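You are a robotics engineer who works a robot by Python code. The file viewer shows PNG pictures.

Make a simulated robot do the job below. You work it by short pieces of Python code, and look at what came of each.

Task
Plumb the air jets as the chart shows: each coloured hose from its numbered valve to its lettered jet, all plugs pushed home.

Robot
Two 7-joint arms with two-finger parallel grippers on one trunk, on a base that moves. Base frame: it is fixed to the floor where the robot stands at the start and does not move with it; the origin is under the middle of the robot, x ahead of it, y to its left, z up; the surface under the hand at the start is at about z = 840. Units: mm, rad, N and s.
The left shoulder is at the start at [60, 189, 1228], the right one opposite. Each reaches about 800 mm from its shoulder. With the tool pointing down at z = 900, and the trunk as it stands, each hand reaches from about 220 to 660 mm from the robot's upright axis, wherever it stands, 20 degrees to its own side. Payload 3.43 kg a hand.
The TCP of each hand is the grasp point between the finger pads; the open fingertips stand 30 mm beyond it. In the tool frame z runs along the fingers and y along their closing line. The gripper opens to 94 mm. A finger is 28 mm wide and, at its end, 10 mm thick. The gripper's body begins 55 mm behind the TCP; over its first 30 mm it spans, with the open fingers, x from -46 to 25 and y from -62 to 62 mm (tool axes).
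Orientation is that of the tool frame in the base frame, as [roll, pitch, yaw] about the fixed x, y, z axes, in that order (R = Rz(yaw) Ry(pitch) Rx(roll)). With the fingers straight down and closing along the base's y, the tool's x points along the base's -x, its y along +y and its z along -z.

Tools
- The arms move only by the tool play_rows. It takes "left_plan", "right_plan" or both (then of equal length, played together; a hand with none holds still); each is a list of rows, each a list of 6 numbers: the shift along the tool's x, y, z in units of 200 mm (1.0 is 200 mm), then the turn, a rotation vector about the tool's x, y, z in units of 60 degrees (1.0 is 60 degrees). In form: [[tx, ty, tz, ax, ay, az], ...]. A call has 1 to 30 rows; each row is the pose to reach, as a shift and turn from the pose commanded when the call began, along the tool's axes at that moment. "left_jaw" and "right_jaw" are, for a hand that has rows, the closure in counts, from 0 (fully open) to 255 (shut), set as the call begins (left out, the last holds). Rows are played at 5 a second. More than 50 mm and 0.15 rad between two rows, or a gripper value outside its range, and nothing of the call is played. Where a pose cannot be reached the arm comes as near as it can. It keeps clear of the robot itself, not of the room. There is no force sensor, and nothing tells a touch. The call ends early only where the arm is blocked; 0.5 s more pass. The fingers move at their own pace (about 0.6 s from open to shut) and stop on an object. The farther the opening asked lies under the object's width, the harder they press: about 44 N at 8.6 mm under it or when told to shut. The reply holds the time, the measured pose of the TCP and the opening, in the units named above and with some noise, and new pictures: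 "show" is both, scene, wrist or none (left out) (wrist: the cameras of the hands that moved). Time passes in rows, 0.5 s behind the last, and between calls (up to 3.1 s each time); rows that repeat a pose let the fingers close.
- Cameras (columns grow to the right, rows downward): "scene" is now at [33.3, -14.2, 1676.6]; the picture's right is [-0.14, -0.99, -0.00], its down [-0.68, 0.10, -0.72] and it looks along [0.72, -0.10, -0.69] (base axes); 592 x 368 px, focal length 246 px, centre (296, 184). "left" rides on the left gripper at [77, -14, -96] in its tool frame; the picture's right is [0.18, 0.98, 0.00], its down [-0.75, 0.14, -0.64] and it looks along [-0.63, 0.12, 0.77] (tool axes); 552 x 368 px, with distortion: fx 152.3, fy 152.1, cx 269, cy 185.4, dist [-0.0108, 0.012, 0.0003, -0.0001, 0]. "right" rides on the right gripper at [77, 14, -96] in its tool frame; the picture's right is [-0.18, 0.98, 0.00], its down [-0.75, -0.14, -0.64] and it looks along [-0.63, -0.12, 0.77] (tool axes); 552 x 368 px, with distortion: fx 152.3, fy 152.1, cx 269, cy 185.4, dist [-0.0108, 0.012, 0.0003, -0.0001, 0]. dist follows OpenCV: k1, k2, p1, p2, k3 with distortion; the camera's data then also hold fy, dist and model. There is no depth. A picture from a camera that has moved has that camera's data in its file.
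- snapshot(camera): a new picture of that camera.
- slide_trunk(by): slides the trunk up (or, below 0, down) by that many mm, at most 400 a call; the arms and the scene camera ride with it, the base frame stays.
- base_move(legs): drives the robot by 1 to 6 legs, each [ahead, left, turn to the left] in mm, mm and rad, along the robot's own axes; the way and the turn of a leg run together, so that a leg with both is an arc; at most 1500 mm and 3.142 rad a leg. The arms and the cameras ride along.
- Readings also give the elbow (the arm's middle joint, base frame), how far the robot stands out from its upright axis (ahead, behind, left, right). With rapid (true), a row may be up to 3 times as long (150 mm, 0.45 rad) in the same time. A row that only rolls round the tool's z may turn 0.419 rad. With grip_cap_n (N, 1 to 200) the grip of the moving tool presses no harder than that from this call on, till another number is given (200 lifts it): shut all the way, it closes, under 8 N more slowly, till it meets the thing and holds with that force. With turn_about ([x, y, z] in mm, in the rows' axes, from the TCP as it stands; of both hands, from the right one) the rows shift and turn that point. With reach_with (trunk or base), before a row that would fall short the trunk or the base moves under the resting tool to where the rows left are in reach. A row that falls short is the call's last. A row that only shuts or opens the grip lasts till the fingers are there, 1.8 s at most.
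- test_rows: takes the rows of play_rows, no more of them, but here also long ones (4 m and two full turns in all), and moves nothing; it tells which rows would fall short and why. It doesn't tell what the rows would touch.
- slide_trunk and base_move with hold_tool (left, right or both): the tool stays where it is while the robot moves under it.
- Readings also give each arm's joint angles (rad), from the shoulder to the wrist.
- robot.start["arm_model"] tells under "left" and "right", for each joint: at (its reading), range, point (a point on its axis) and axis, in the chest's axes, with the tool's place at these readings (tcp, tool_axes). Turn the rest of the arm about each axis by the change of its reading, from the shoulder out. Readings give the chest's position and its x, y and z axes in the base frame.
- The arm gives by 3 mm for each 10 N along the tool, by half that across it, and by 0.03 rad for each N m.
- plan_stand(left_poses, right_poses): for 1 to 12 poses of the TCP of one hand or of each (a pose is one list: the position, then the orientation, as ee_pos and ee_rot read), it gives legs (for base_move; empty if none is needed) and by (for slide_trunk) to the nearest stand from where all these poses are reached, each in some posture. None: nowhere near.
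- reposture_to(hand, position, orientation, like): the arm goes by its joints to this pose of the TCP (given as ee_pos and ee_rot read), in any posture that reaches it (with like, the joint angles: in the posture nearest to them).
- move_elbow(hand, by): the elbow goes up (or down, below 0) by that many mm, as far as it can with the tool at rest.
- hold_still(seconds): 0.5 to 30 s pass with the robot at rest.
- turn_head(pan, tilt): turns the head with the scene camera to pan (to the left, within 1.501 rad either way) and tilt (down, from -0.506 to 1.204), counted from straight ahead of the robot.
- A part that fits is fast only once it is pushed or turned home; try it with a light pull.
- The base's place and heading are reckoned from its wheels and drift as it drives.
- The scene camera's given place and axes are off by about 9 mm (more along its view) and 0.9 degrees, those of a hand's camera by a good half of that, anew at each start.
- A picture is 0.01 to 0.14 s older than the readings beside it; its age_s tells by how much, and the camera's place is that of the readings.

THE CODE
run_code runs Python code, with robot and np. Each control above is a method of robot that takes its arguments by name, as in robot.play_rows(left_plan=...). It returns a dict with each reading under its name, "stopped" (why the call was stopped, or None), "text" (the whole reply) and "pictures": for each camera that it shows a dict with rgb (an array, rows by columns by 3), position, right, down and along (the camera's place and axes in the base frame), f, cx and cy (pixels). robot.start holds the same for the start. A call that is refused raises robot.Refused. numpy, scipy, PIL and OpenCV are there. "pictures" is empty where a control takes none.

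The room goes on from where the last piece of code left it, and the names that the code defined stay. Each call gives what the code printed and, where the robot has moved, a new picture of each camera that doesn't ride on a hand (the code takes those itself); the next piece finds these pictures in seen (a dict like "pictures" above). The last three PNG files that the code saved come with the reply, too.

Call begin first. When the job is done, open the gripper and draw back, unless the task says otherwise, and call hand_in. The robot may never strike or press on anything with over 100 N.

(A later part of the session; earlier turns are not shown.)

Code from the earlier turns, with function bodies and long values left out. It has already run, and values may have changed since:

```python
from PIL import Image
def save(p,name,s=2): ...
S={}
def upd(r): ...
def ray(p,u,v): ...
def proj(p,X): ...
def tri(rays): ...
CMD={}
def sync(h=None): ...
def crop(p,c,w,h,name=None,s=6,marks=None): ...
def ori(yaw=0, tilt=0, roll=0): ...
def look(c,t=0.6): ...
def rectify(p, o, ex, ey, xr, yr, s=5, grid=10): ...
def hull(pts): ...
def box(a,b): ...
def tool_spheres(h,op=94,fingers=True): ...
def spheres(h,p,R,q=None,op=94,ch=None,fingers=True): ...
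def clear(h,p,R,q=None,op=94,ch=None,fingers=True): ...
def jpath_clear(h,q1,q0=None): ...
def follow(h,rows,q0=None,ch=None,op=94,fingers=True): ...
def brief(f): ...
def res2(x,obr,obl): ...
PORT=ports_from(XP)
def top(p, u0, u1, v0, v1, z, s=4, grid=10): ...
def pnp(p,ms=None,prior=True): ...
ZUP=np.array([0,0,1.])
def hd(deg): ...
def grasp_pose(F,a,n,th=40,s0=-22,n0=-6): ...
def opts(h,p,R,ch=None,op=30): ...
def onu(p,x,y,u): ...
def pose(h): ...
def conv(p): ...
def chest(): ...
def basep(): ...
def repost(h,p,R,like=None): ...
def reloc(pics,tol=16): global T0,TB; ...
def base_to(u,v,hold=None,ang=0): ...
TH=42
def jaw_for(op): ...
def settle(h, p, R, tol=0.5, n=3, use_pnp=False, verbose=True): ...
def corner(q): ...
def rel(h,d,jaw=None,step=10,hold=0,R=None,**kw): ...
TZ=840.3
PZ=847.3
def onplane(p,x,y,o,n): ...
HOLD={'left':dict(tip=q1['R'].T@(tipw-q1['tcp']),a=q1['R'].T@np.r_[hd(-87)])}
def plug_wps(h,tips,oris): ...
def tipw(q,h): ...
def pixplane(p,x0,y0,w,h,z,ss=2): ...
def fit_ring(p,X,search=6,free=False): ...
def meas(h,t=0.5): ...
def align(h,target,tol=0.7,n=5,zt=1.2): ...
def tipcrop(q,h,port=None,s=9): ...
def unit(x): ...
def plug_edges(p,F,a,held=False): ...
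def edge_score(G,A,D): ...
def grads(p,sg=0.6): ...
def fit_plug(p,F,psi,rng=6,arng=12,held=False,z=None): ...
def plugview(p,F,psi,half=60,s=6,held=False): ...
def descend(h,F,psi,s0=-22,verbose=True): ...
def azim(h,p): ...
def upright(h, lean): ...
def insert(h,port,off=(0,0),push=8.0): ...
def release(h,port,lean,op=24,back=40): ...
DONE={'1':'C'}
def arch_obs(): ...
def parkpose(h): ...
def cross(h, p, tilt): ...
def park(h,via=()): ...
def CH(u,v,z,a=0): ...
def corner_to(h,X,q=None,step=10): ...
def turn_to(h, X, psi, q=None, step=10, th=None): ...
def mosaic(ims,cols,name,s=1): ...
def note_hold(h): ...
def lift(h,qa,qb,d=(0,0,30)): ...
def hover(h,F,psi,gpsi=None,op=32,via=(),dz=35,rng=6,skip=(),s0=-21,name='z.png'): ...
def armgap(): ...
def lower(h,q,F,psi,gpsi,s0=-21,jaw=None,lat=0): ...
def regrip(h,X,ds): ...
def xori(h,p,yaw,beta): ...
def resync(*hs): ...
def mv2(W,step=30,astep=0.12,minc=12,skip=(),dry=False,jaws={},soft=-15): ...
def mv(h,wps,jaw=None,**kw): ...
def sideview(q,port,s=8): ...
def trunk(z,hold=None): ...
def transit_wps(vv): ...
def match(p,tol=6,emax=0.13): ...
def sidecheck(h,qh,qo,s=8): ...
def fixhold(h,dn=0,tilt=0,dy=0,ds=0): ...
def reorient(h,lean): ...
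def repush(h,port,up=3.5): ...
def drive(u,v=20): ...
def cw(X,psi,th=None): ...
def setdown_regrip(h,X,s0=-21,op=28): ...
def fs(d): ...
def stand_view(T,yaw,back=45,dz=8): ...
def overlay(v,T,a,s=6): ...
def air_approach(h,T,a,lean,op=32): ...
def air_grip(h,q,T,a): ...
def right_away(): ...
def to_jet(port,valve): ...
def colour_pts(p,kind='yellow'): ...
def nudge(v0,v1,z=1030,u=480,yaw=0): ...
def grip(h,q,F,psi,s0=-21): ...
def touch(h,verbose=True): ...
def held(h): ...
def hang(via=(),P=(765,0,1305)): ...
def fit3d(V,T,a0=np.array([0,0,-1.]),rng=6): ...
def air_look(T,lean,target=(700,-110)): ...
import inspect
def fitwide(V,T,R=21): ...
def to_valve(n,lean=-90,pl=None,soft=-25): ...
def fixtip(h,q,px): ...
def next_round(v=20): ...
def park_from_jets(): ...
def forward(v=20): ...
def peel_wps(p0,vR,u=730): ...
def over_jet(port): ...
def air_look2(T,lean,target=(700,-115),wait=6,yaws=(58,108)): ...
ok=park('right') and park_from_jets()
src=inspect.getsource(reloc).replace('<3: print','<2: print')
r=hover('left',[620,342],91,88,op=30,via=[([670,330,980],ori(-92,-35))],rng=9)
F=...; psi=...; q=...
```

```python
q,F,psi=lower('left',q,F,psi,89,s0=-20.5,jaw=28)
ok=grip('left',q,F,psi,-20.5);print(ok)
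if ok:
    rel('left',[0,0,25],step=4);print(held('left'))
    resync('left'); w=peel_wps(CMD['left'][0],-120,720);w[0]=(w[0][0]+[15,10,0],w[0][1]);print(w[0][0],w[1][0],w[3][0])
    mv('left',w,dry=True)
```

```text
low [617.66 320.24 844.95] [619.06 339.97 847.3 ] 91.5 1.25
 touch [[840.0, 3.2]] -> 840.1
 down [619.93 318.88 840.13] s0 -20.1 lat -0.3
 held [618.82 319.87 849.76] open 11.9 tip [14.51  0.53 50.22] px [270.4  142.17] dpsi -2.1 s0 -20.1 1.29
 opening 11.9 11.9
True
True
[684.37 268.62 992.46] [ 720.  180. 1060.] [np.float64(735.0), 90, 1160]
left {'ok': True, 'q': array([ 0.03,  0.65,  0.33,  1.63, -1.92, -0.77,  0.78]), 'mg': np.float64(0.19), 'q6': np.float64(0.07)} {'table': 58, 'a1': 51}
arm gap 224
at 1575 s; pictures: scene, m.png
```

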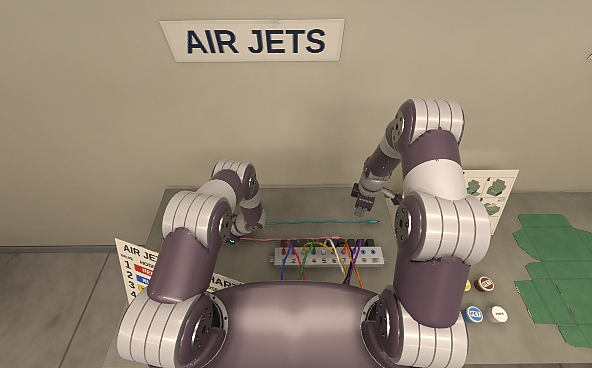

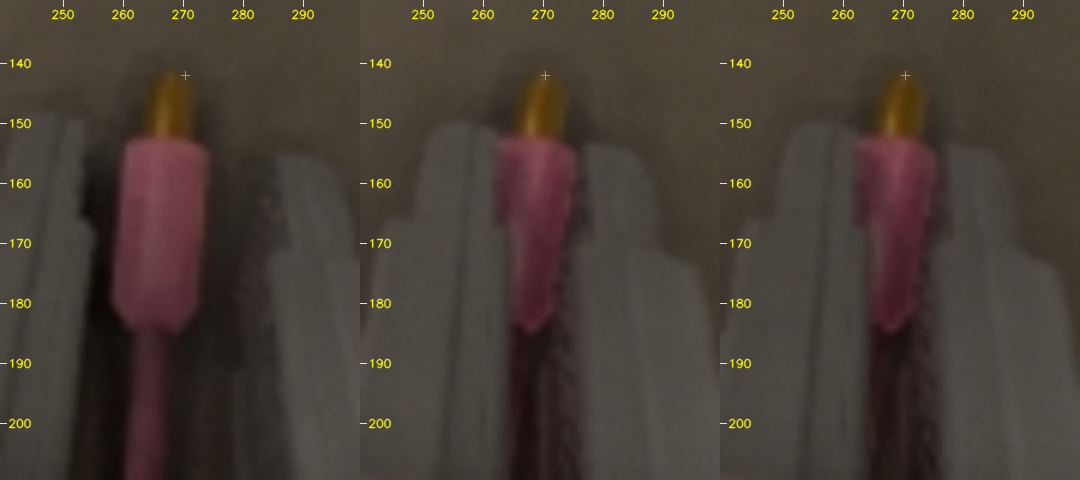

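```python
def hang2(via=(),P=(735,0,1305)):
    ok=mv('left',list(via)+[(P,ori(-80,42))],step=12)
    T=np.array(P)+[-15,-130,-385]
    p=np.array([650,-300,1080.])
    w=[(p,xori('right',p,45,-8)),(p,xori('right',p,45,55))] if S['right_joint angles'][5]>0 else []
    ok=ok and mv('right',w+[stand_view(T,68,105,45)],jaw=0)
    v=meas('right',2.5);ps=look('scene',0)
    mosaic([crop(v,(275,150),160,120,s=5,marks=proj(v,T)),crop(ps,proj(ps,T)[0],100,120,s=5,marks=proj(ps,T))],2,'z.png');return v,ps
ok=mv('left',w[:1],step=12,astep=0.08) and held('left') and mv('left',w[1:],step=14,astep=0.1)
print(ok,held('left'));save(look('scene',0),'scene.png',2)
if ok: v,ps=hang2(via=[([740,40,1240],None),([735,10,1305],None)],P=(735,0,1305))
```

```text
left pos [686.82 267.91 990.3 ] err [ 2.45 -0.71 -2.16] rerr [-0.15  0.03  0.04] open 11.9 q [-0.108, 1.004, 0.396, 1.485, -1.098, 0.59, -0.464] t 1577.9
left pos [ 735.12   88.46 1159.5 ] err [ 0.12 -1.54 -0.5 ] rerr [-0.1   0.17 -0.08] open 12.2 q [0.033, 0.764, 0.04, 1.82, -1.911, -0.766, 0.766] t 1585.7
True True
left pos [ 735.93   -0.75 1302.7 ] err [ 0.93 -0.75 -2.3 ] rerr [-0.34 -0.04  0.15] open 12.2 q [-0.169, 0.59, -0.113, 1.733, -2.196, -0.894, 1.314] t 1590.0
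right pos [ 671.47 -247.94 1010.5 ] err [-0.45  1.06 -2.1 ] rerr [-0.05  0.05  0.08] open 93.6 q [0.548, 0.895, 0.569, 1.395, -2.018, -0.819, 0.384] t 1596.2
at 1599 s; pictures: scene, scene.png, z.png
```

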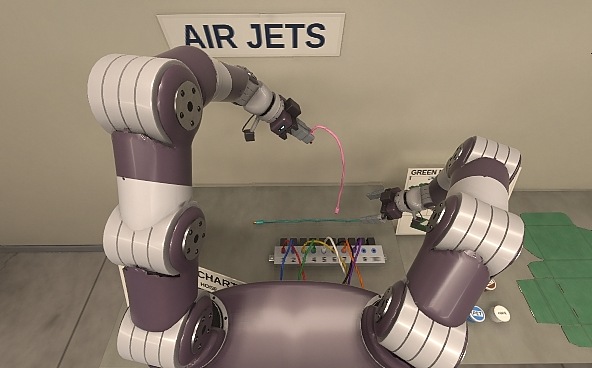

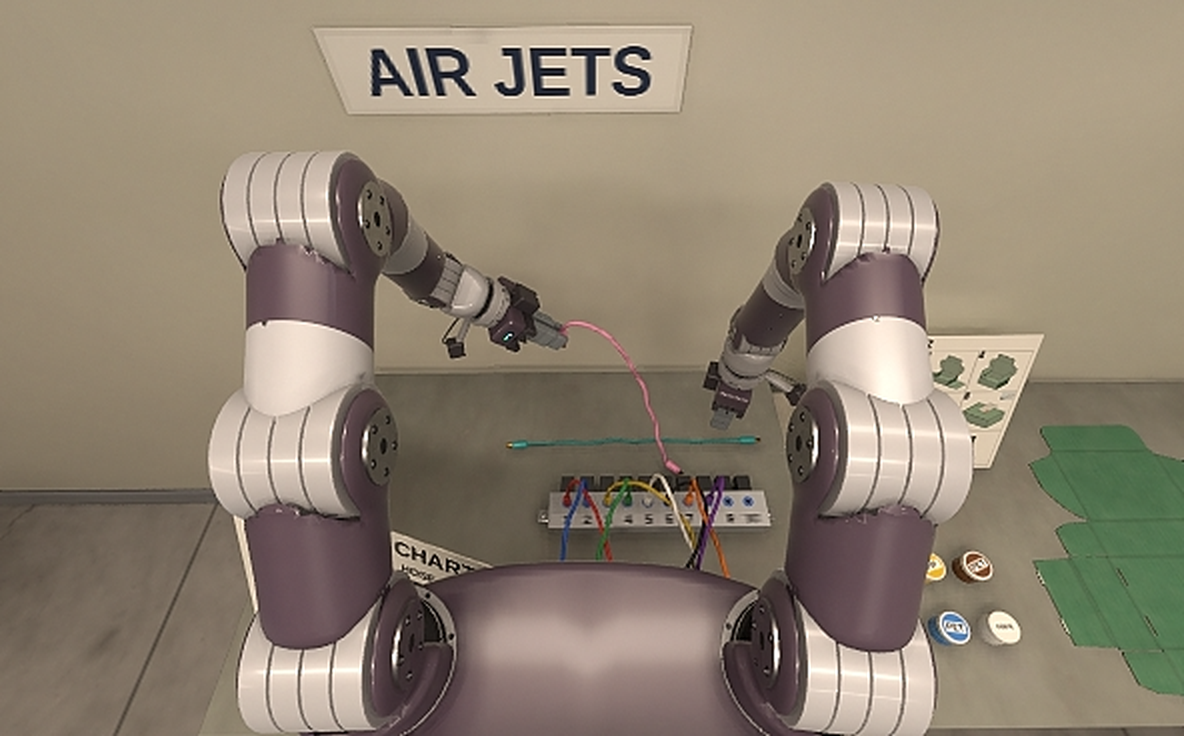

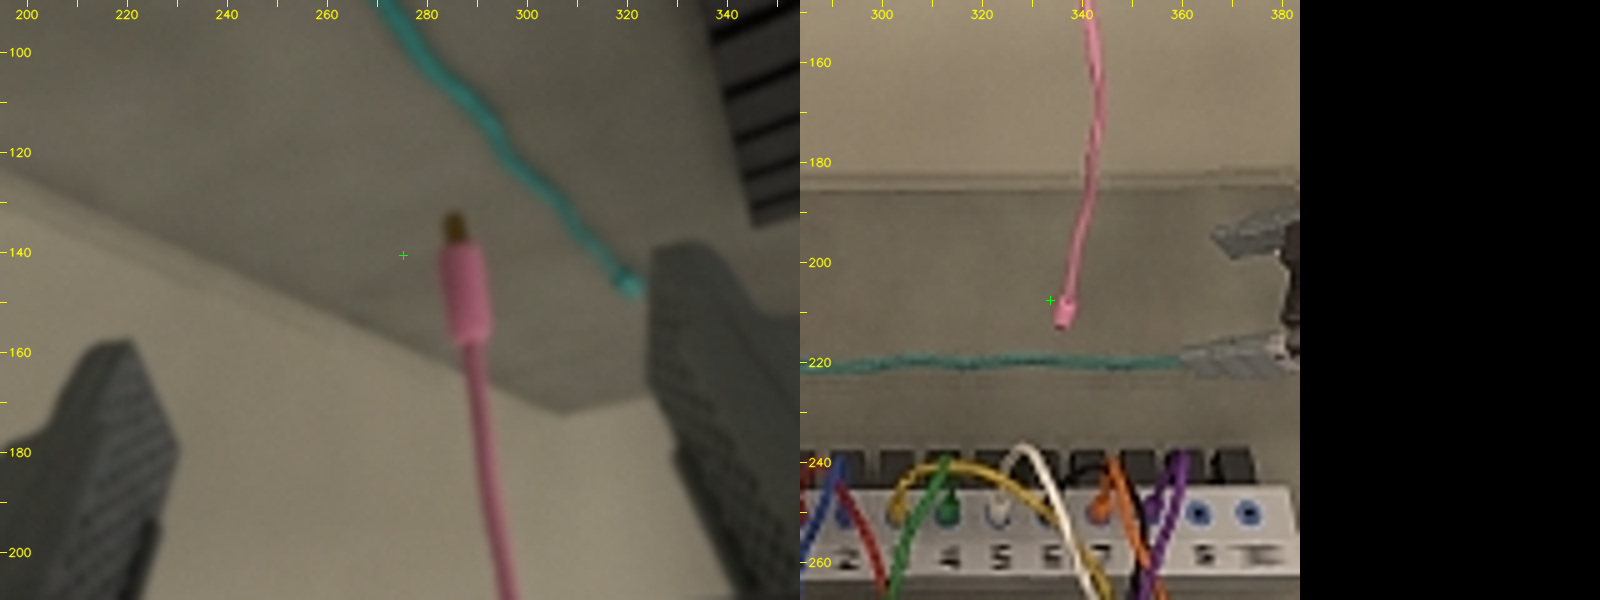

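```python
T,res=tri([ray(v,285.3,131.8),ray(ps,335.7,215)]);print(T,res)
r=air_look2(T,-90,target=T[:2],wait=2,yaws=(60,108))
if r: V,T,a=r
for n in('9','10'):
  for lean in(-90,-100,-110,-120):
    for bk,dz in((0,-14),(40,-6)):
        p,R=stand_view(PORT[n],lean+180,bk,dz);print(n,lean,bk,opts('right',p,R)[-1:], round(clear('right',p,R,None,30)['sign']))
```

```text
[ 693.99 -136.77  913.52] [3.125104032497186, 3.1251040324972084]
right pos [ 652.47 -209.33  982.1 ] err [ 0.15 -0.37 -1.02] rerr [0.17 0.18 0.08] open 93.6 q [0.485, 0.846, 0.742, 1.447, -1.662, -0.737, 0.162] t 1600.6
right pos [ 720.17 -210.72  972.9 ] err [ 1.96  0.57 -0.22] rerr [-0.04  0.1   0.15] open 93.6 q [0.347, 1.4, 0.208, 0.867, -2.553, -1.234, 0.539] t 1604.6
right pos [ 696.18 -216.7   974.9 ] err [ 2.19 -1.58  1.78] rerr [ 0.11 -0.07  0.12] open 93.6 q [0.422, 1.182, 0.391, 1.134, -2.316, -0.981, 0.48] t 1606.3
tip [ 697.45 -135.22  915.86] [ 0.02  0.05 -1.  ] 1.08 [0, 1, 0] [array([0., 0., 0.]), array([-0.2, -0. ,  0.3]), array([0., 0., 0.])]
9 -90 0 ['-1 mg 0.57 [ 0.67  1.28  0.38  1.43 -2.29 -0.77  0.07] vblock 57'] 85
9 -90 40 ['-1 mg 0.44 [ 0.75  1.32  0.26  1.42 -2.42 -0.83  0.14] vblock 69'] 90
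9 -100 0 ['-1 mg 0.77 [ 0.71  1.25  0.4   1.51 -2.09 -0.72 -0.03] vblock 53'] 97
9 -100 40 ['-1 mg 0.60 [ 0.81  1.24  0.39  1.45 -2.26 -0.77  0.07] vblock 69'] 103
9 -110 0 ['-1 mg 0.95 [ 0.75  1.12  0.65  1.43 -1.91 -0.71 -0.09] vblock 44'] 106
9 -110 40 ['-1 mg 0.79 [ 0.87  1.16  0.53  1.47 -2.07 -0.72 -0.03] vblock 69'] 103
9 -120 0 ['-1 mg 0.97 [ 0.78  1.17  0.55  1.6  -1.63 -0.7  -0.27] vblock 32'] 114
9 -120 40 ['-1 mg 0.98 [ 0.91  1.08  0.68  1.48 -1.86 -0.7  -0.14] a7 60'] 107
10 -90 0 ['-1 mg 0.45 [ 0.74  1.33  0.3   1.37 -2.42 -0.83  0.14] vblock 61'] 85
10 -90 40 ['-1 mg 0.34 [ 0.81  1.44  0.07  1.41 -2.52 -0.9   0.19] table 77'] 82
10 -100 0 ['-1 mg 0.62 [ 0.79  1.31  0.31  1.46 -2.24 -0.77  0.07] vblock 61'] 93
10 -100 40 ['-1 mg 0.49 [ 0.88  1.34  0.23  1.43 -2.38 -0.83  0.14] vblock 69'] 90
10 -110 0 ['-1 mg 0.82 [ 0.83  1.27  0.37  1.52 -2.04 -0.72 -0.03] vblock 61'] 97
10 -110 40 ['-1 mg 0.65 [ 0.93  1.24  0.39  1.45 -2.21 -0.77  0.07] vblock 69'] 98
10 -120 0 ['-1 mg 1.01 [ 0.87  1.13  0.63  1.44 -1.85 -0.72 -0.09] vblock 61'] 102
10 -120 40 ['-1 mg 0.85 [ 0.98  1.15  0.55  1.46 -2.01 -0.73 -0.03] vblock 69'] 106
at 1607 s; pictures: scene, z.png
```

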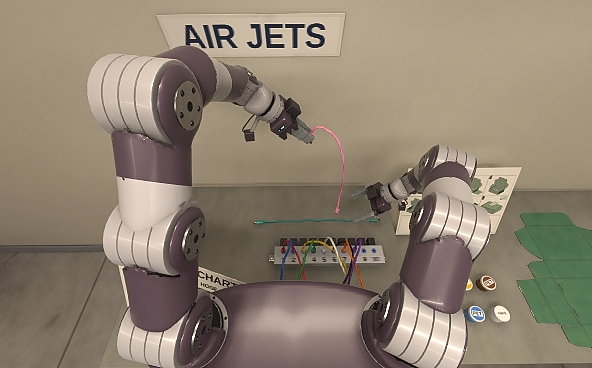

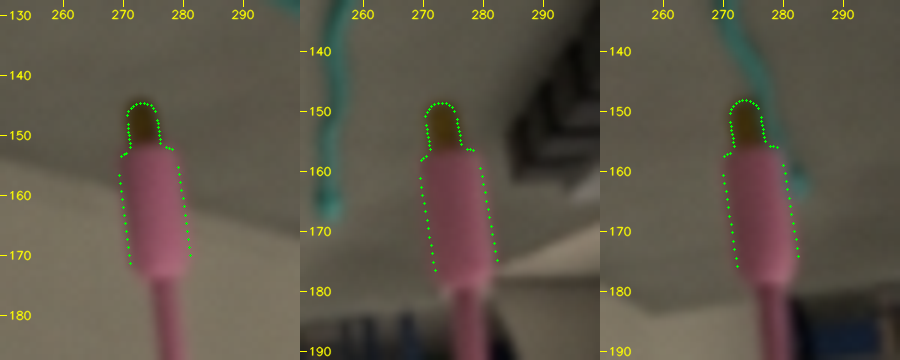

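```python
q=air_approach('right',T,a,-90);print(q['tcp']-q['fused'])
mosaic([overlay(q,T,a),crop(q,(270,170),60,80,s=4)],2,'z.png')
```

```text
e [ 0.6  24.19  0.98] 0
  e [ 0.67 -0.07  2.2 ] 0
  e [-0.74 -0.71 -0.19] 0
  e [-0.22  1.06 -0.39] 0
[0. 0. 0.]
at 1617 s; pictures: scene, z.png
```

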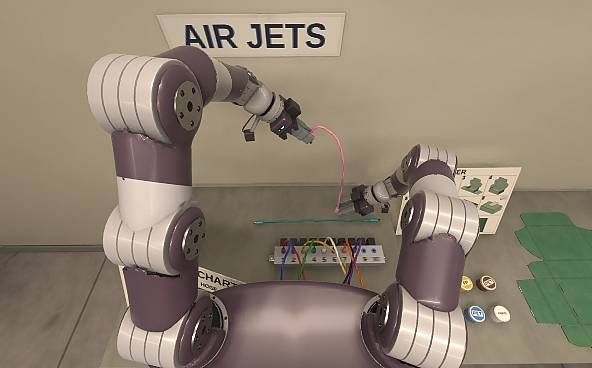

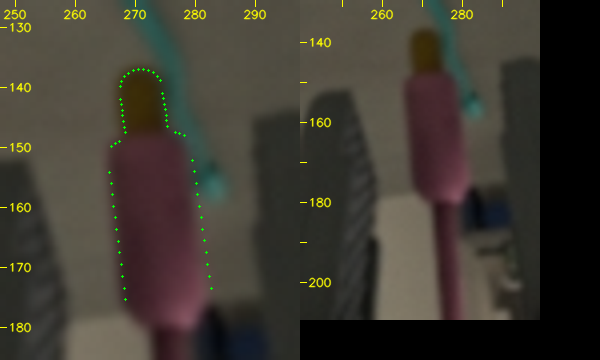

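```python
def to_valve2(n,lean=-95,pl=None,soft=-25):
    vv=PORT[n][1];resync();pl=[690,vv+125,1170] if pl is None else pl
    ok=mv('left',[((CMD['left'][0]+pl)/2+[0,10,-5],None),(pl,ori(-80,42))],step=20)
    R_=upright('right',lean)
    w=plug_wps('right',[[650,-185,945],[610,vv-10,945],PORT[n]+[8,-15,48],PORT[n]+[0,0,22]],[R_]*4)
    ok=ok and mv('right',w,step=20,soft=soft,dry=True,minc=15) and mv('right',w,step=20,soft=soft)
    if not ok: return None
    q=meas('right');print(tipw(q,'right')-PORT[n],q['seen'])
    save(q,'right.png',2);Image.fromarray(tipcrop(q,'right',n,7)).save('z.png');return q
qb=air_grip('right',q,T,a)
Image.fromarray(crop(qb,(270,160),50,70,s=6,marks=[HOLD['right']['px']])).save('m.png')
if S['right_opening']>10.5: q=to_valve2('9',pl=[690,-85,1175])
```

```text
held 12.0 [14.61  0.34 51.84] [0.66 0.   0.75] [0.34 0.1 ] [270.76 137.27]
left pos [ 690.21  -83.38 1176.9 ] err [0.21 1.62 1.9 ] rerr [-0.13  0.09  0.19] open 12.2 q [-0.391, 0.73, 0.026, 1.841, -1.702, -0.607, 0.873] t 1622.4
right {'ok': True, 'q': array([ 0.69,  1.  ,  0.67,  1.38, -2.25, -0.78,  0.1 ]), 'mg': np.float64(0.55), 'q6': np.float64(0.78)} {'vblock': 41, 'a7': 51, 'a8': 25}
arm gap 130
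right pos [ 564.22 -251.83  947.4 ] err [ 1.85  3.06 -0.49] rerr [-0.23 -0.22  0.21] open 12.0 q [0.684, 1.011, 0.641, 1.414, -2.234, -0.766, 0.082] t 1625.5
[ 1.43  1.97 22.15] ['9', '10', 'H']
at 1626 s; pictures: scene, m.png, right.png, z.png
```

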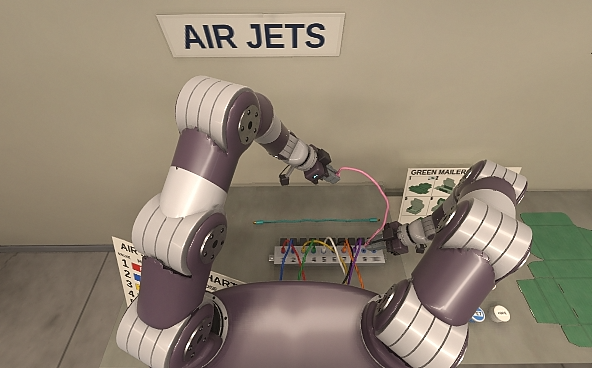

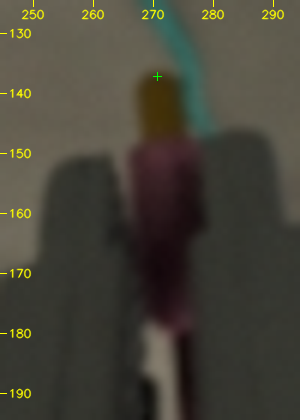

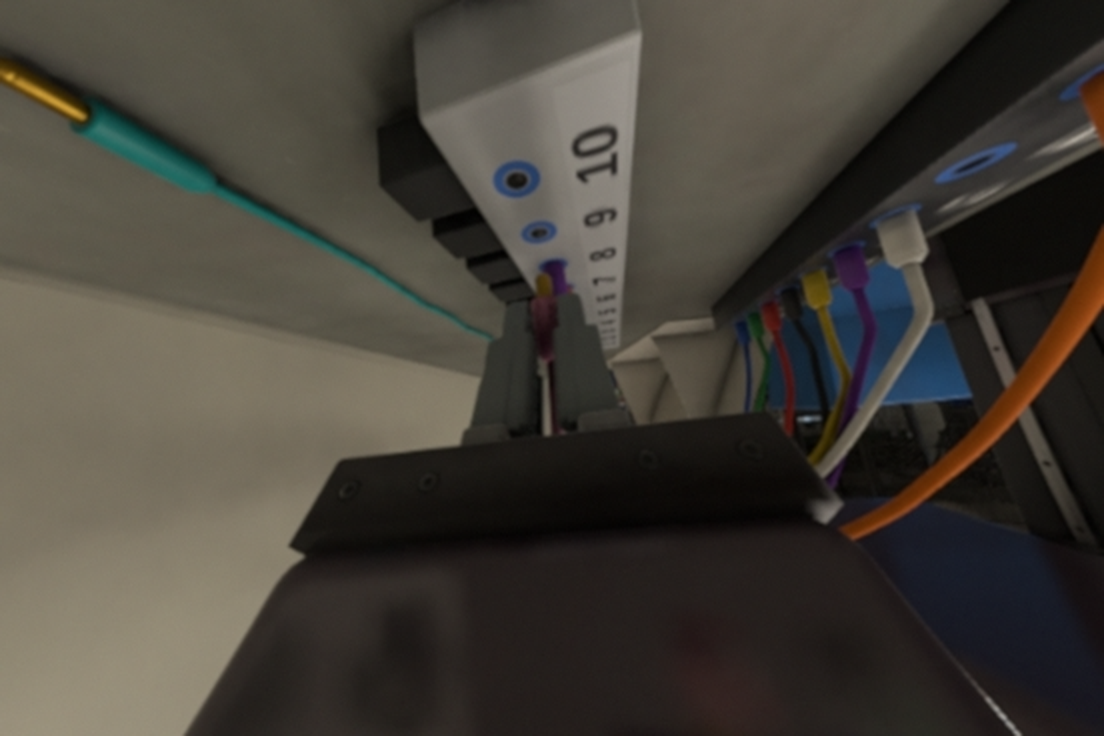

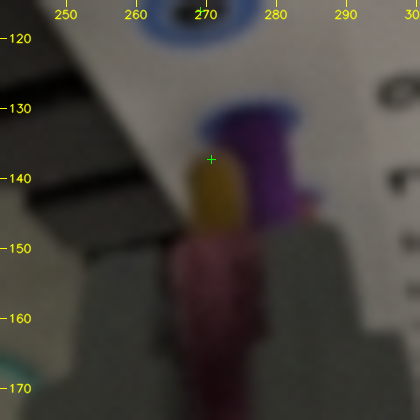

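```python
reloc([look('right',0)],8);resync();fixtip('right',q,(271.0,136.2))
ok,q=insert('right','9',(-0.3,0.6));print(ok)
```

```text
reloc [3] [0.593, 0.3192, -0.0032] rms 0.16
fixtip [1.1  0.38] [15.34  0.72 52.66]
  err [ -1.27  -1.13 -17.3 ] ['9', '10', 'H'] 0.04
  err [0.65 1.43 0.44] ['10', 'H'] 0.01
  err [-0.14  0.49 -0.72] ['9', '10', 'H'] 0.03
  cmd -2 tip [-0.14 -0.33 -2.  ] 1 [-0.06 -0.06 -0.02]
  cmd -6 tip [-0.32  1.64 -5.92] 1 [ 0.28 -0.1  -0.02]
  cmd -11 tip [-0.24  1.99 -9.94] 1 [ 0.05 -0.3  -0.1 ]
  cmd -16 tip [ -0.22   1.79 -13.3 ] 1 [ 0.24 -0.37 -0.2 ]
  cmd -19.5 tip [ -0.21   2.08 -15.94] 1 [ 0.53 -0.16 -0.06]
  cmd -22.5 tip [ -0.3    1.77 -15.75] 1 [ 1.14 -0.41 -0.14]
  cmd -25 tip [ -0.38   1.54 -15.63] 1 [ 1.38 -0.29 -0.09]
  stop at -15.6 lag 9.4
True
at 1640 s; pictures: scene, m.png
```

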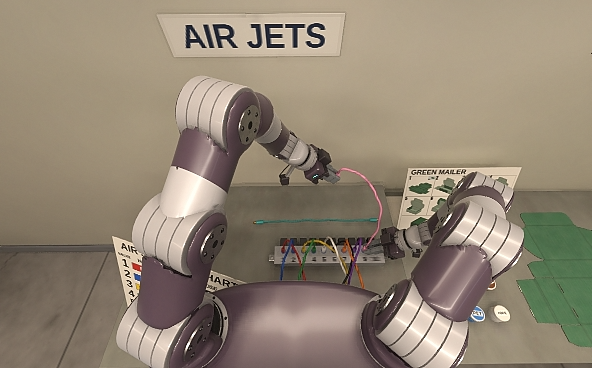

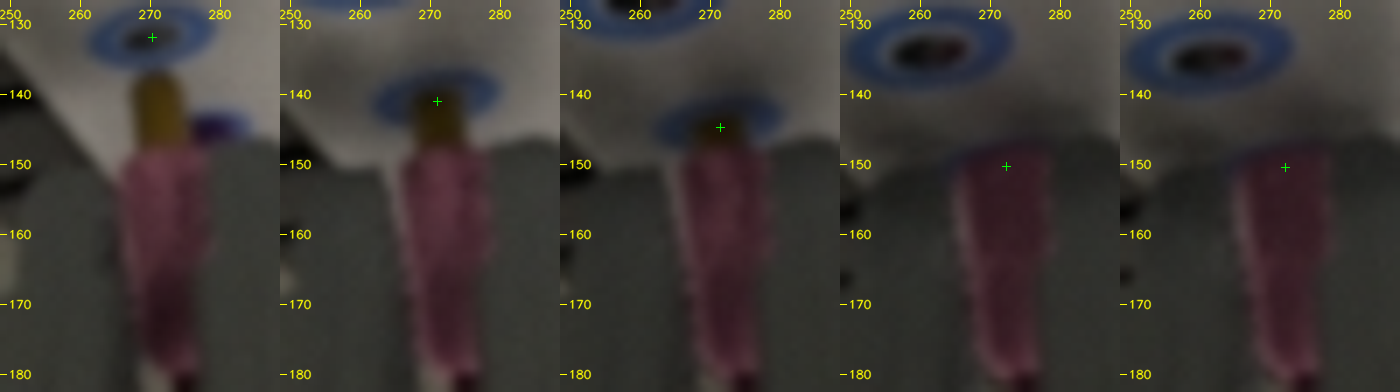

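```python
q=release('right','9',-95,op=30)
Image.fromarray(sideview(q,'9')).save('m.png')
resync()
ok=mv('right',[(CMD['right'][0]+[0,-30,55],None),([620,-380,1180],ori(55,42))])
ok=ok and mv('left',[([690,-120,1180],ori(-75,42))])
if ok:
    drive(-85,20);base_to(-92,-140);resync();print(CMD['left'][0],CMD['right'][0],chest())
    vj=PORT['J'][1]
    ok=mv('left',[([360,(CMD['left'][0][1]+vj)/2,1170],ori(-25,42)),([320,vj,1120],ori(0,42)),([295,vj,1040],ori(0,42))])
    q=look('left');reloc([q],14);resync();save(q,'left.png',2);print(held('left'))
```

```text
right pos [ 615.87 -381.69 1177.6 ] err [-4.13 -1.69 -2.4 ] rerr [ 0.06 -0.01 -0.34] open 30.0 q [0.904, 0.55, 0.375, 1.621, -2.306, -1.038, 0.672] t 1647.3
left pos [ 690.57 -121.   1179.  ] err [ 0.57 -1.   -1.  ] rerr [ 0.09 -0.09 -0.33] open 12.2 q [-0.483, 0.74, 0.023, 1.806, -1.607, -0.511, 0.935] t 1648.2
base None [-84.67  22.68   0.18] {}
base None [ -90.69 -142.72   -0.51] {}
[ 373.71 -283.7  1179.32] [ 299.75 -545.87 1177.44] [ -89.68 -144.47 1332.1 ]
left pos [ 297.96 -269.45 1037.8 ] err [ 2.96  0.82 -2.2 ] rerr [ 0.07 -0.34 -0.2 ] open 12.5 q [-1.021, 0.873, 0.382, 1.709, 1.213, -0.66, -0.246] t 1656.9
reloc [2] [4.436, -0.1262, 0.0021] rms 0.08
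True
at 1658 s; pictures: scene, m.png, left.png
```

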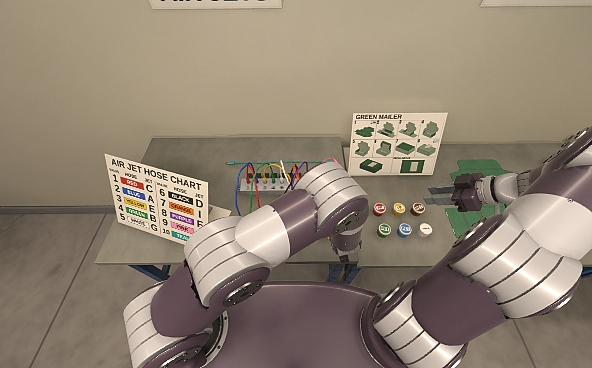

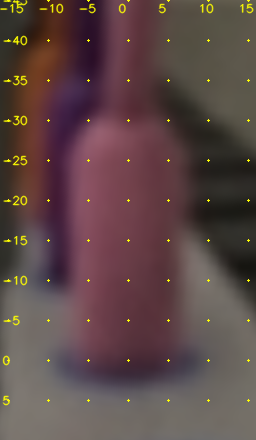

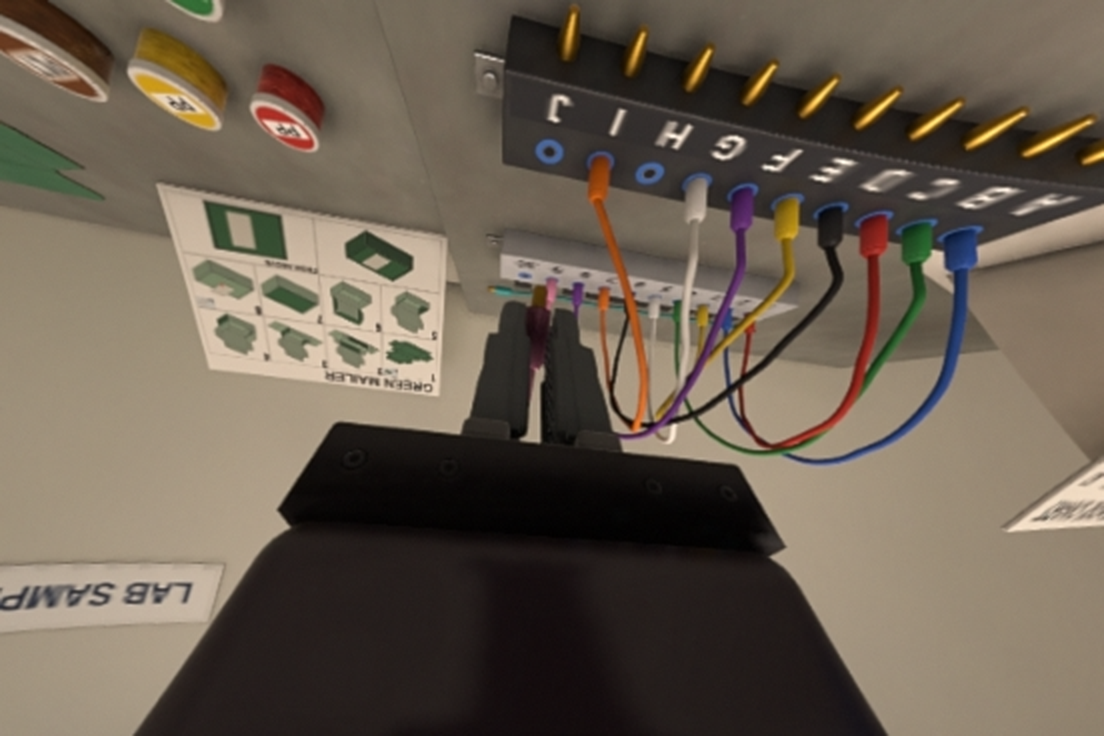

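```python
R_=upright('left',180);port='J'
ok=mv('left',plug_wps('left',[PORT[port]+[-30,0,80],PORT[port]+[-12,0,45],PORT[port]+[0,0,22]],[R_]*3),step=15,soft=-30)
q=meas('left');print(tipw(q,'left')-PORT[port],q['seen'],basep())
save(q,'left.png',2);Image.fromarray(tipcrop(q,'left',port,7)).save('z.png')
```

```text
left pos [ 339.96 -272.38  946.6 ] err [-1.55 -1.58  0.24] rerr [ 0.2   0.33 -0.02] open 12.5 q [-0.941, 1.189, 0.36, 1.41, 1.138, -0.635, -0.25] t 1660.1
[-2.34 -0.56 22.64] ['H', 'J'] [ -86.24 -143.79   -0.39]
at 1661 s; pictures: scene, left.png, z.png
```

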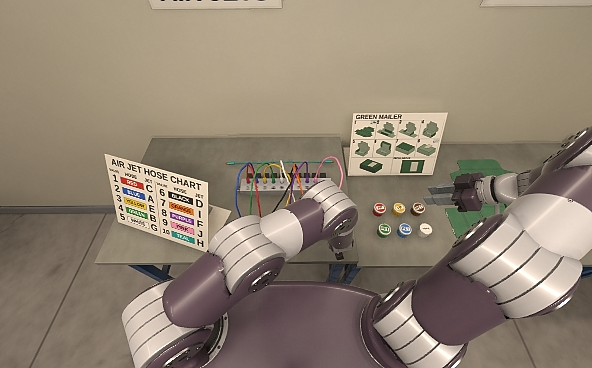

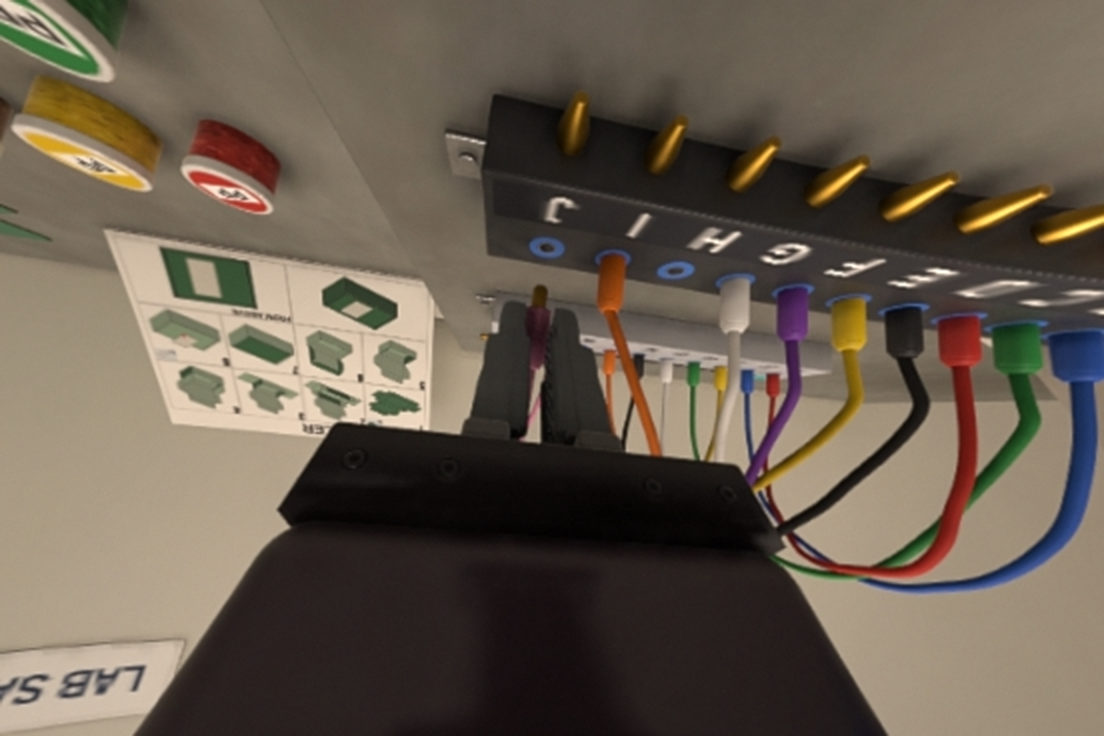

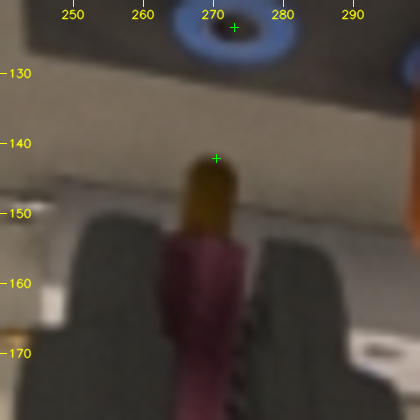

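```python
fixtip('left',q,(269.8,142.1))
ok,q=insert('left','J',(0.6,-0.5));print(ok)
```

```text
fixtip [-0.04 -0.63] [14.49 -0.1  50.19]
  err [  3.11   0.75 -18.81] ['H', 'J'] 0.02
  err [ 1.3   1.25 -0.98] ['H', 'J'] 0.02
  err [-0.16 -0.02  0.17] ['H', 'J'] 0.01
  cmd -2 tip [ 0.98 -0.42 -1.75] 1 [ 0.13  0.28 -0.01]
  cmd -6 tip [ 0.49 -0.42 -5.09] 1 [0.18 0.05 0.08]
  cmd -11 tip [ 0.68 -0.2  -8.79] 1 [ 0.23 -0.03  0.02]
  cmd -16 tip [  1.22   0.1  -12.68] 1 [ 0.26 -0.14  0.08]
  cmd -19.5 tip [  0.51  -0.35 -13.87] 1 [ 0.17 -0.61  0.18]
  cmd -22.5 tip [  0.62  -0.38 -13.95] 1 [ 0.14 -0.88  0.33]
  stop at -14.0 lag 8.5
True
at 1672 s; pictures: scene, m.png
```

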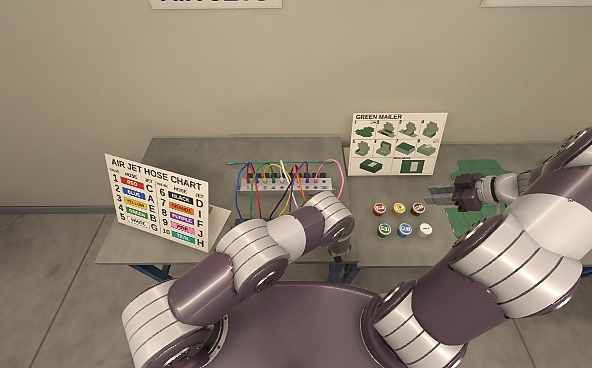

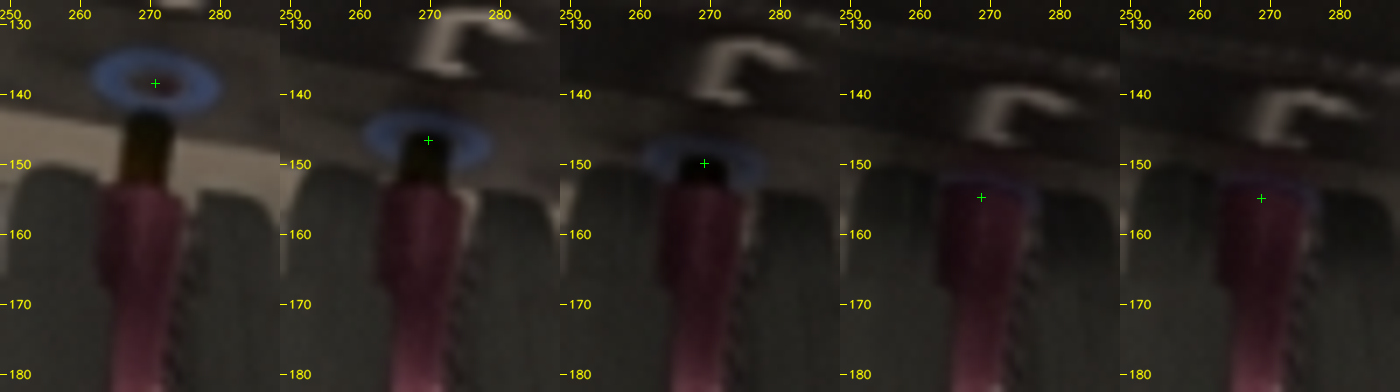

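```python
q=release('left','J',180)
mosaic([sideview(q,p) for p in 'GJ'],2,'m.png');DONE['9']='J';arch_obs()
import linecache
exec(src.replace('<2: print','<1: print'),globals())
resync();ok=park('right') and park_from_jets();print(ok)
if ok:
    trunk(1345);drive(-90,20);forward(10)
```

```text
right pos [ 304.19 -472.62 1223.1 ] err [0.43 1.17 0.3 ] rerr [ 0.11  0.02 -0.14] open 30.0 q [0.396, 0.169, 0.438, 1.768, -0.002, 0.764, -0.047] t 1680.6
left pos [ 303.64  189.18 1221.2 ] err [-0.12  2.97 -1.1 ] rerr [-0.39 -0.2   0.31] open 24.4 q [0.421, 0.337, 0.176, 1.941, 0.01, 0.688, -0.072] t 1689.1
True
trunk None [ -84.94 -142.74 1345.9 ]
base None [-95.    22.79   0.58] {}
base None [216.79   8.72   0.52] {}
right pos [ 672.44 -200.17 1059.8 ] err [ 2.44 -0.17 -0.2 ] rerr [-0.21 -0.08 -0.17] open 30.0 q [0.063, 0.559, 0.684, 1.475, -0.007, 0.419, -1.269] t 1700.0
reloc [1] [-4.1382, -0.3303, -0.0] rms 0.0
[ 217.67    8.76 1345.3 ] [212.65   8.39   0.52]
at 1701 s; pictures: scene, m.png, z.png, scene.png
```

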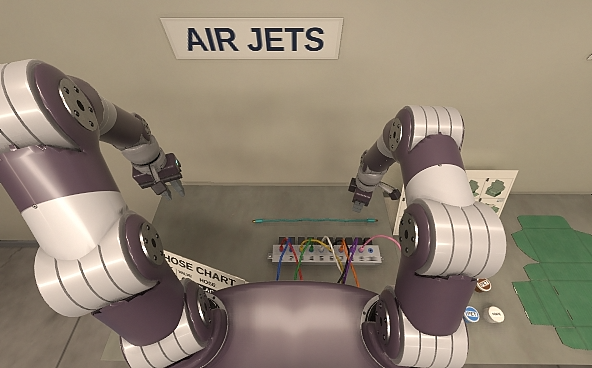

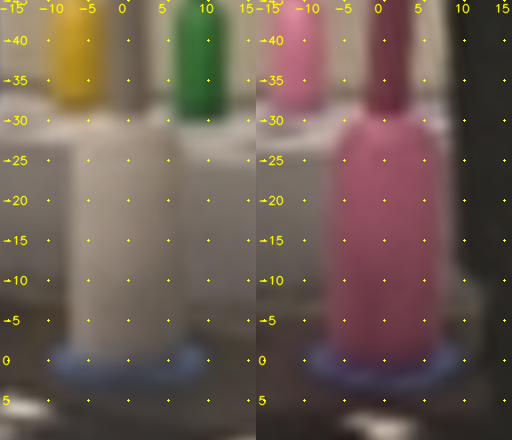

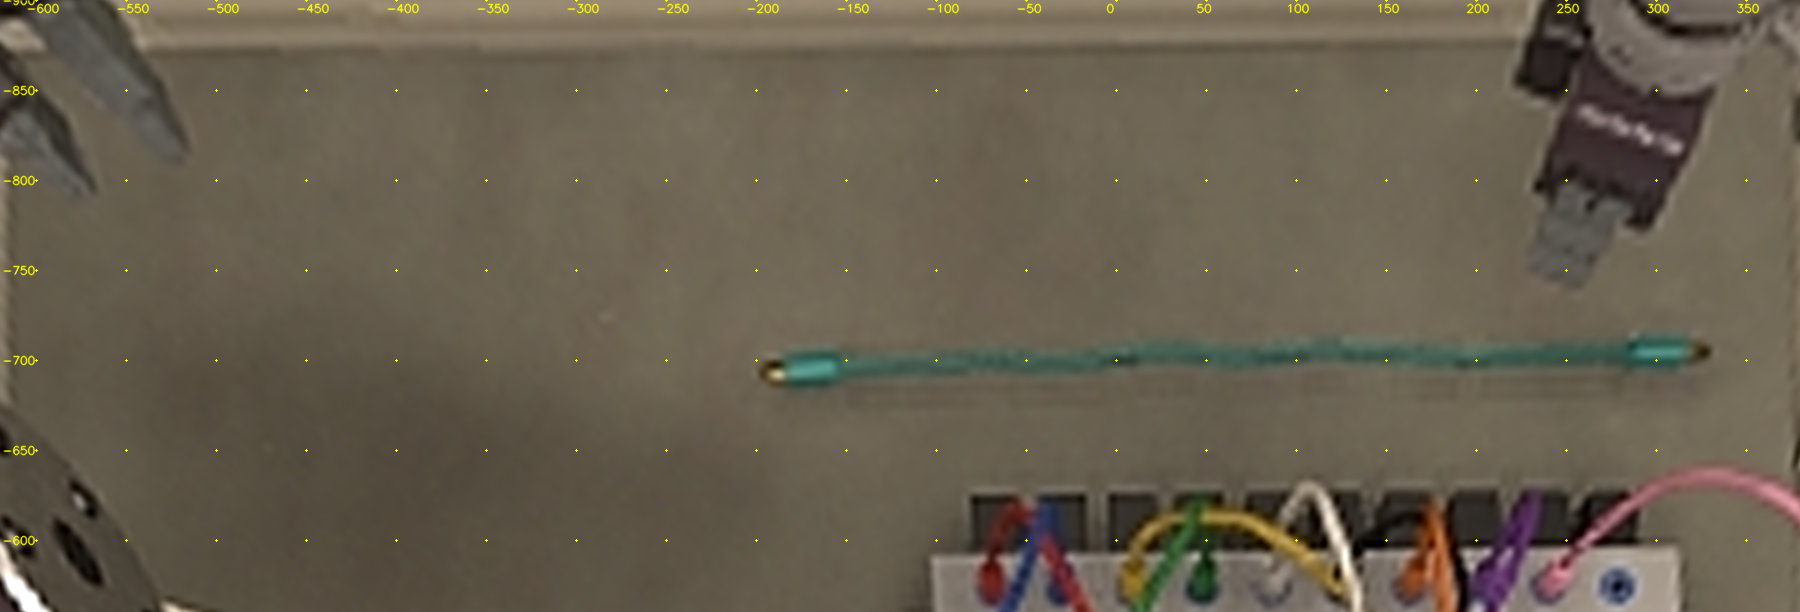

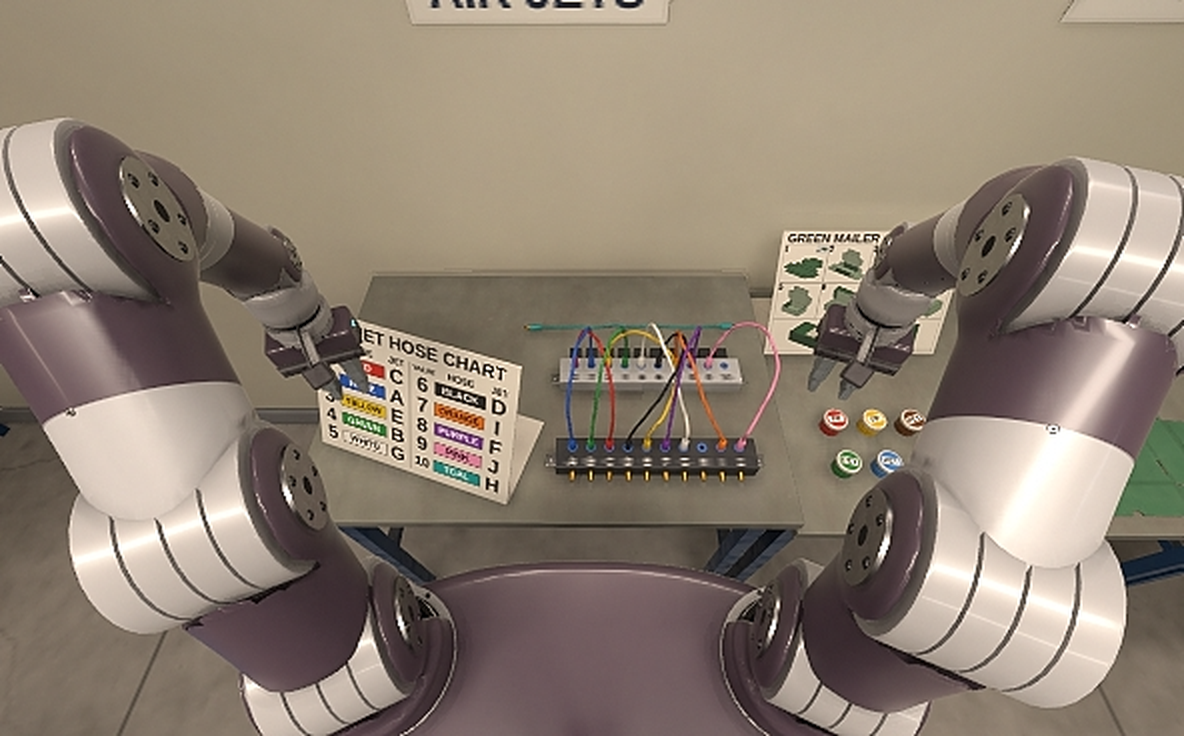

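```python
r_=upd(robot.move_elbow(hand='right',by=40));sync();resync()
F=np.array([695,186,PZ]);psi=91
for gpsi in (91,85,78,70):
    gp,gR=grasp_pose(F+hd(psi)*-21,hd(gpsi),ZUP,TH,0,-7)
    print(gpsi,opts('left',gp,gR));mv('left',[([715,300,990],ori(-92,-35)),(gp+[0,0,35],gR),(gp,gR)],dry=True,skip=('table',))
```

```text
91 ['-1 mg 0.45 [-0.45  1.85  0.16  0.51  2.35 -1.21  2.55] vblock 18']
left {'ok': False, 'row': 21, 'n': 25, 'q': array([-0.32,  1.41,  0.32,  1.  , -0.93,  0.96, -0.49]), 'mg': np.float64(0.001538470744192555)} {}
85 ['-1 mg 0.42 [-0.46  1.73  0.31  0.56  2.26 -1.12  2.58] vblock 10']
left {'ok': False, 'row': 22, 'n': 25, 'q': array([-0.4 ,  1.65, -0.09,  1.23, -0.99,  0.96, -0.42]), 'mg': np.float64(0.0035808500158842627)} {'table': 51, 'vblock': 52}
78 ['-1 mg 0.42 [-0.48  1.6   0.55  0.49  2.17 -1.05  2.58] vblock 0']
left {'ok': False, 'row': 22, 'n': 25, 'q': array([-0.41,  1.39,  0.43,  0.96, -1.07,  0.93, -0.43]), 'mg': np.float64(0.031428163238849005)} {'table': 51, 'vblock': 52, 'a1': 51}
70 ['+1 mg 0.06 [-0.49  1.74  0.    1.13 -1.23  0.9  -0.33] vblock 0', '-1 mg 0.38 [-0.49  1.49  0.77  0.42  2.05 -0.98  2.58] vblock 0']
left {'ok': True, 'q': array([-0.49,  1.54,  0.51,  0.73, -1.16,  0.94, -0.44]), 'mg': np.float64(0.02), 'q6': np.float64(0.64)} {'table': 2, 'vblock': 0, 'a1': 27, 'a2': 27, 'a3': 26, 'a4': 26, 'a5': 40}
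at 1703 s; pictures: scene
```

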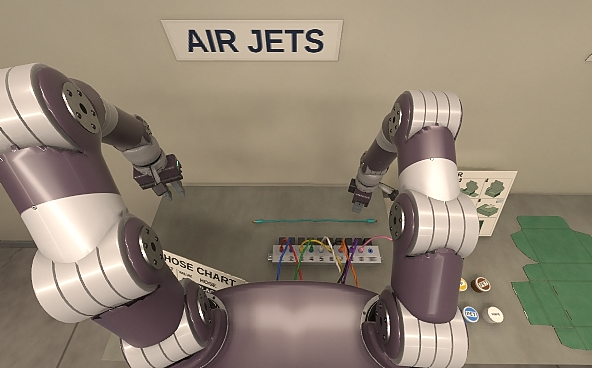

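```python
X=np.array([695,186-14,TZ+3.])
for th in (70,80):
  for g in (91,80):
    w=[cw(X+[10,120,130],g,th),cw(X+[0,0,40],g,th),cw(X,g,th),cw(X+[0,0,25],g,th),cw(X+[0,215,25],g,th)]
    print(th,g);mv('left',w,dry=True,skip=('table',))
```

```text
70 91
left {'ok': True, 'q': array([ 0.27,  1.22,  0.66,  0.82, -0.79,  0.48, -1.11]), 'mg': np.float64(0.29), 'q6': np.float64(0.48)} {'table': 5, 'vblock': 38}
arm gap 202
70 80
left {'ok': True, 'q': array([ 0.28,  1.2 ,  0.64,  0.92, -0.97,  0.38, -1.13]), 'mg': np.float64(0.29), 'q6': np.float64(0.38)} {'table': 5, 'vblock': 38, 'a1': 55}
arm gap 200
80 91
left {'ok': True, 'q': array([ 0.36,  1.24,  0.58,  0.84, -0.39,  0.44, -1.57]), 'mg': np.float64(0.3), 'q6': np.float64(0.39)} {'table': 4, 'vblock': 46}
arm gap 238
80 80
left {'ok': True, 'q': array([ 0.36,  1.21,  0.65,  0.8 , -0.38,  0.41, -1.77]), 'mg': np.float64(0.3), 'q6': np.float64(0.36)} {'table': 4, 'vblock': 46, 'a1': 58}
arm gap 238
at 1703 s; pictures: none, as the robot has not moved
```

```python
ok=mv('left',[cw(X+[10,120,130],88,70),cw(X+[0,0,35],88,70)],jaw=jaw_for(32))
q=meas('left');F,psi,sc=fit_plug(q,np.array([695,186,PZ]),91,9);print(F,psi,sc,corner(q))
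Image.fromarray(plugview(q,F,psi,70,5)).save('z.png')
```

```text
left pos [694.95 174.58 910.  ] err [-0.15 -0.32 -1.28] rerr [-0.    0.03 -0.09] open 32.2 q [-0.227, 1.278, 0.368, 1.168, -0.747, 0.515, -0.696] t 1708.9
[692.85 180.29 847.3 ] 96.02194871202124 1.6559452898961164 [694.32 171.51 877.18]
at 1709 s; pictures: scene, z.png
```

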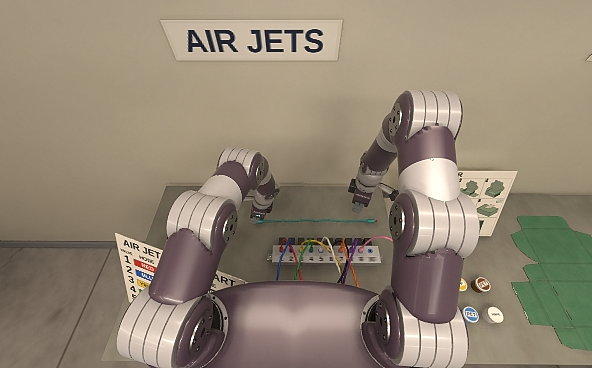

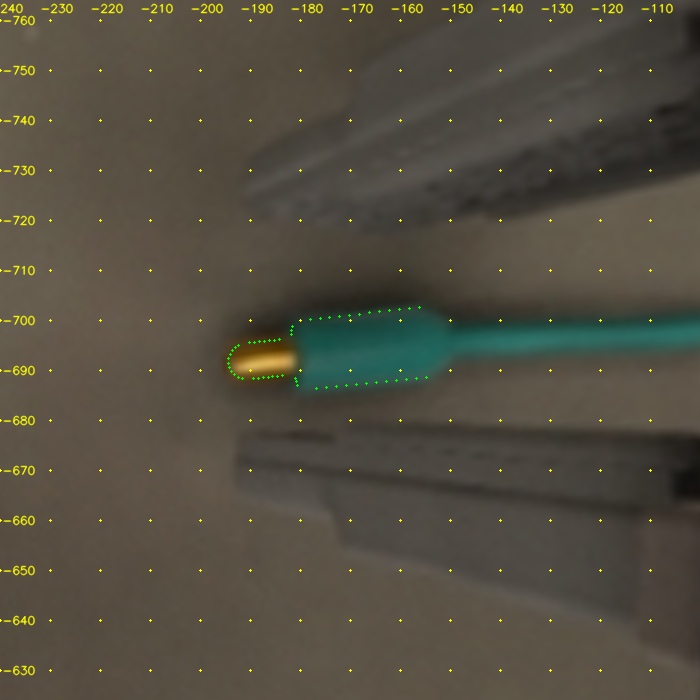

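```python
X=F+hd(psi)*-20;turn_to('left',[X[0],X[1],TZ+12],92,q,10,70);q=meas('left');corner_to('left',[X[0],X[1],TZ+1.8],q,4);q=meas('left');print(corner(q))
rel('left',[0,0,0],jaw=255,hold=5);rel('left',[0,0,10],step=3);q1=meas('left');print(S['left_opening'])
if S['left_opening']>10.5:
    resync('left');ok=mv('left',[cw([700,X[1]+215,TZ+12],87,70)],step=12,skip=('table',))
    q2=meas('left');corner_to('left',[700,X[1]+215,TZ+2.2],q2,4);rel('left',[0,0,0],jaw=jaw_for(34),hold=3);rel('left',[0,0,35],step=8)
    q=meas('left');F,psi,sc=fit_plug(q,np.array([701,X[1]+235,PZ]),88,9);print(F,psi,sc)
    mosaic([crop(x,(270,170),70,80,s=5) for x in(q1,q2,q)],3,'m.png')
    Image.fromarray(plugview(q,F,psi,70,5)).save('z.png')
```

```text
[695.76 161.11 840.67]
12.1
left pos [700.41 379.92 886.2 ] err [0.26 1.63 0.92] rerr [0.11 0.03 0.17] open 12.1 q [0.251, 1.388, 0.332, 1.066, -0.958, 0.412, -0.981] t 1720.7
[701.1  395.17 847.3 ] 88.03603587458647 1.5678202957135923
at 1725 s; pictures: scene, m.png, z.png
```

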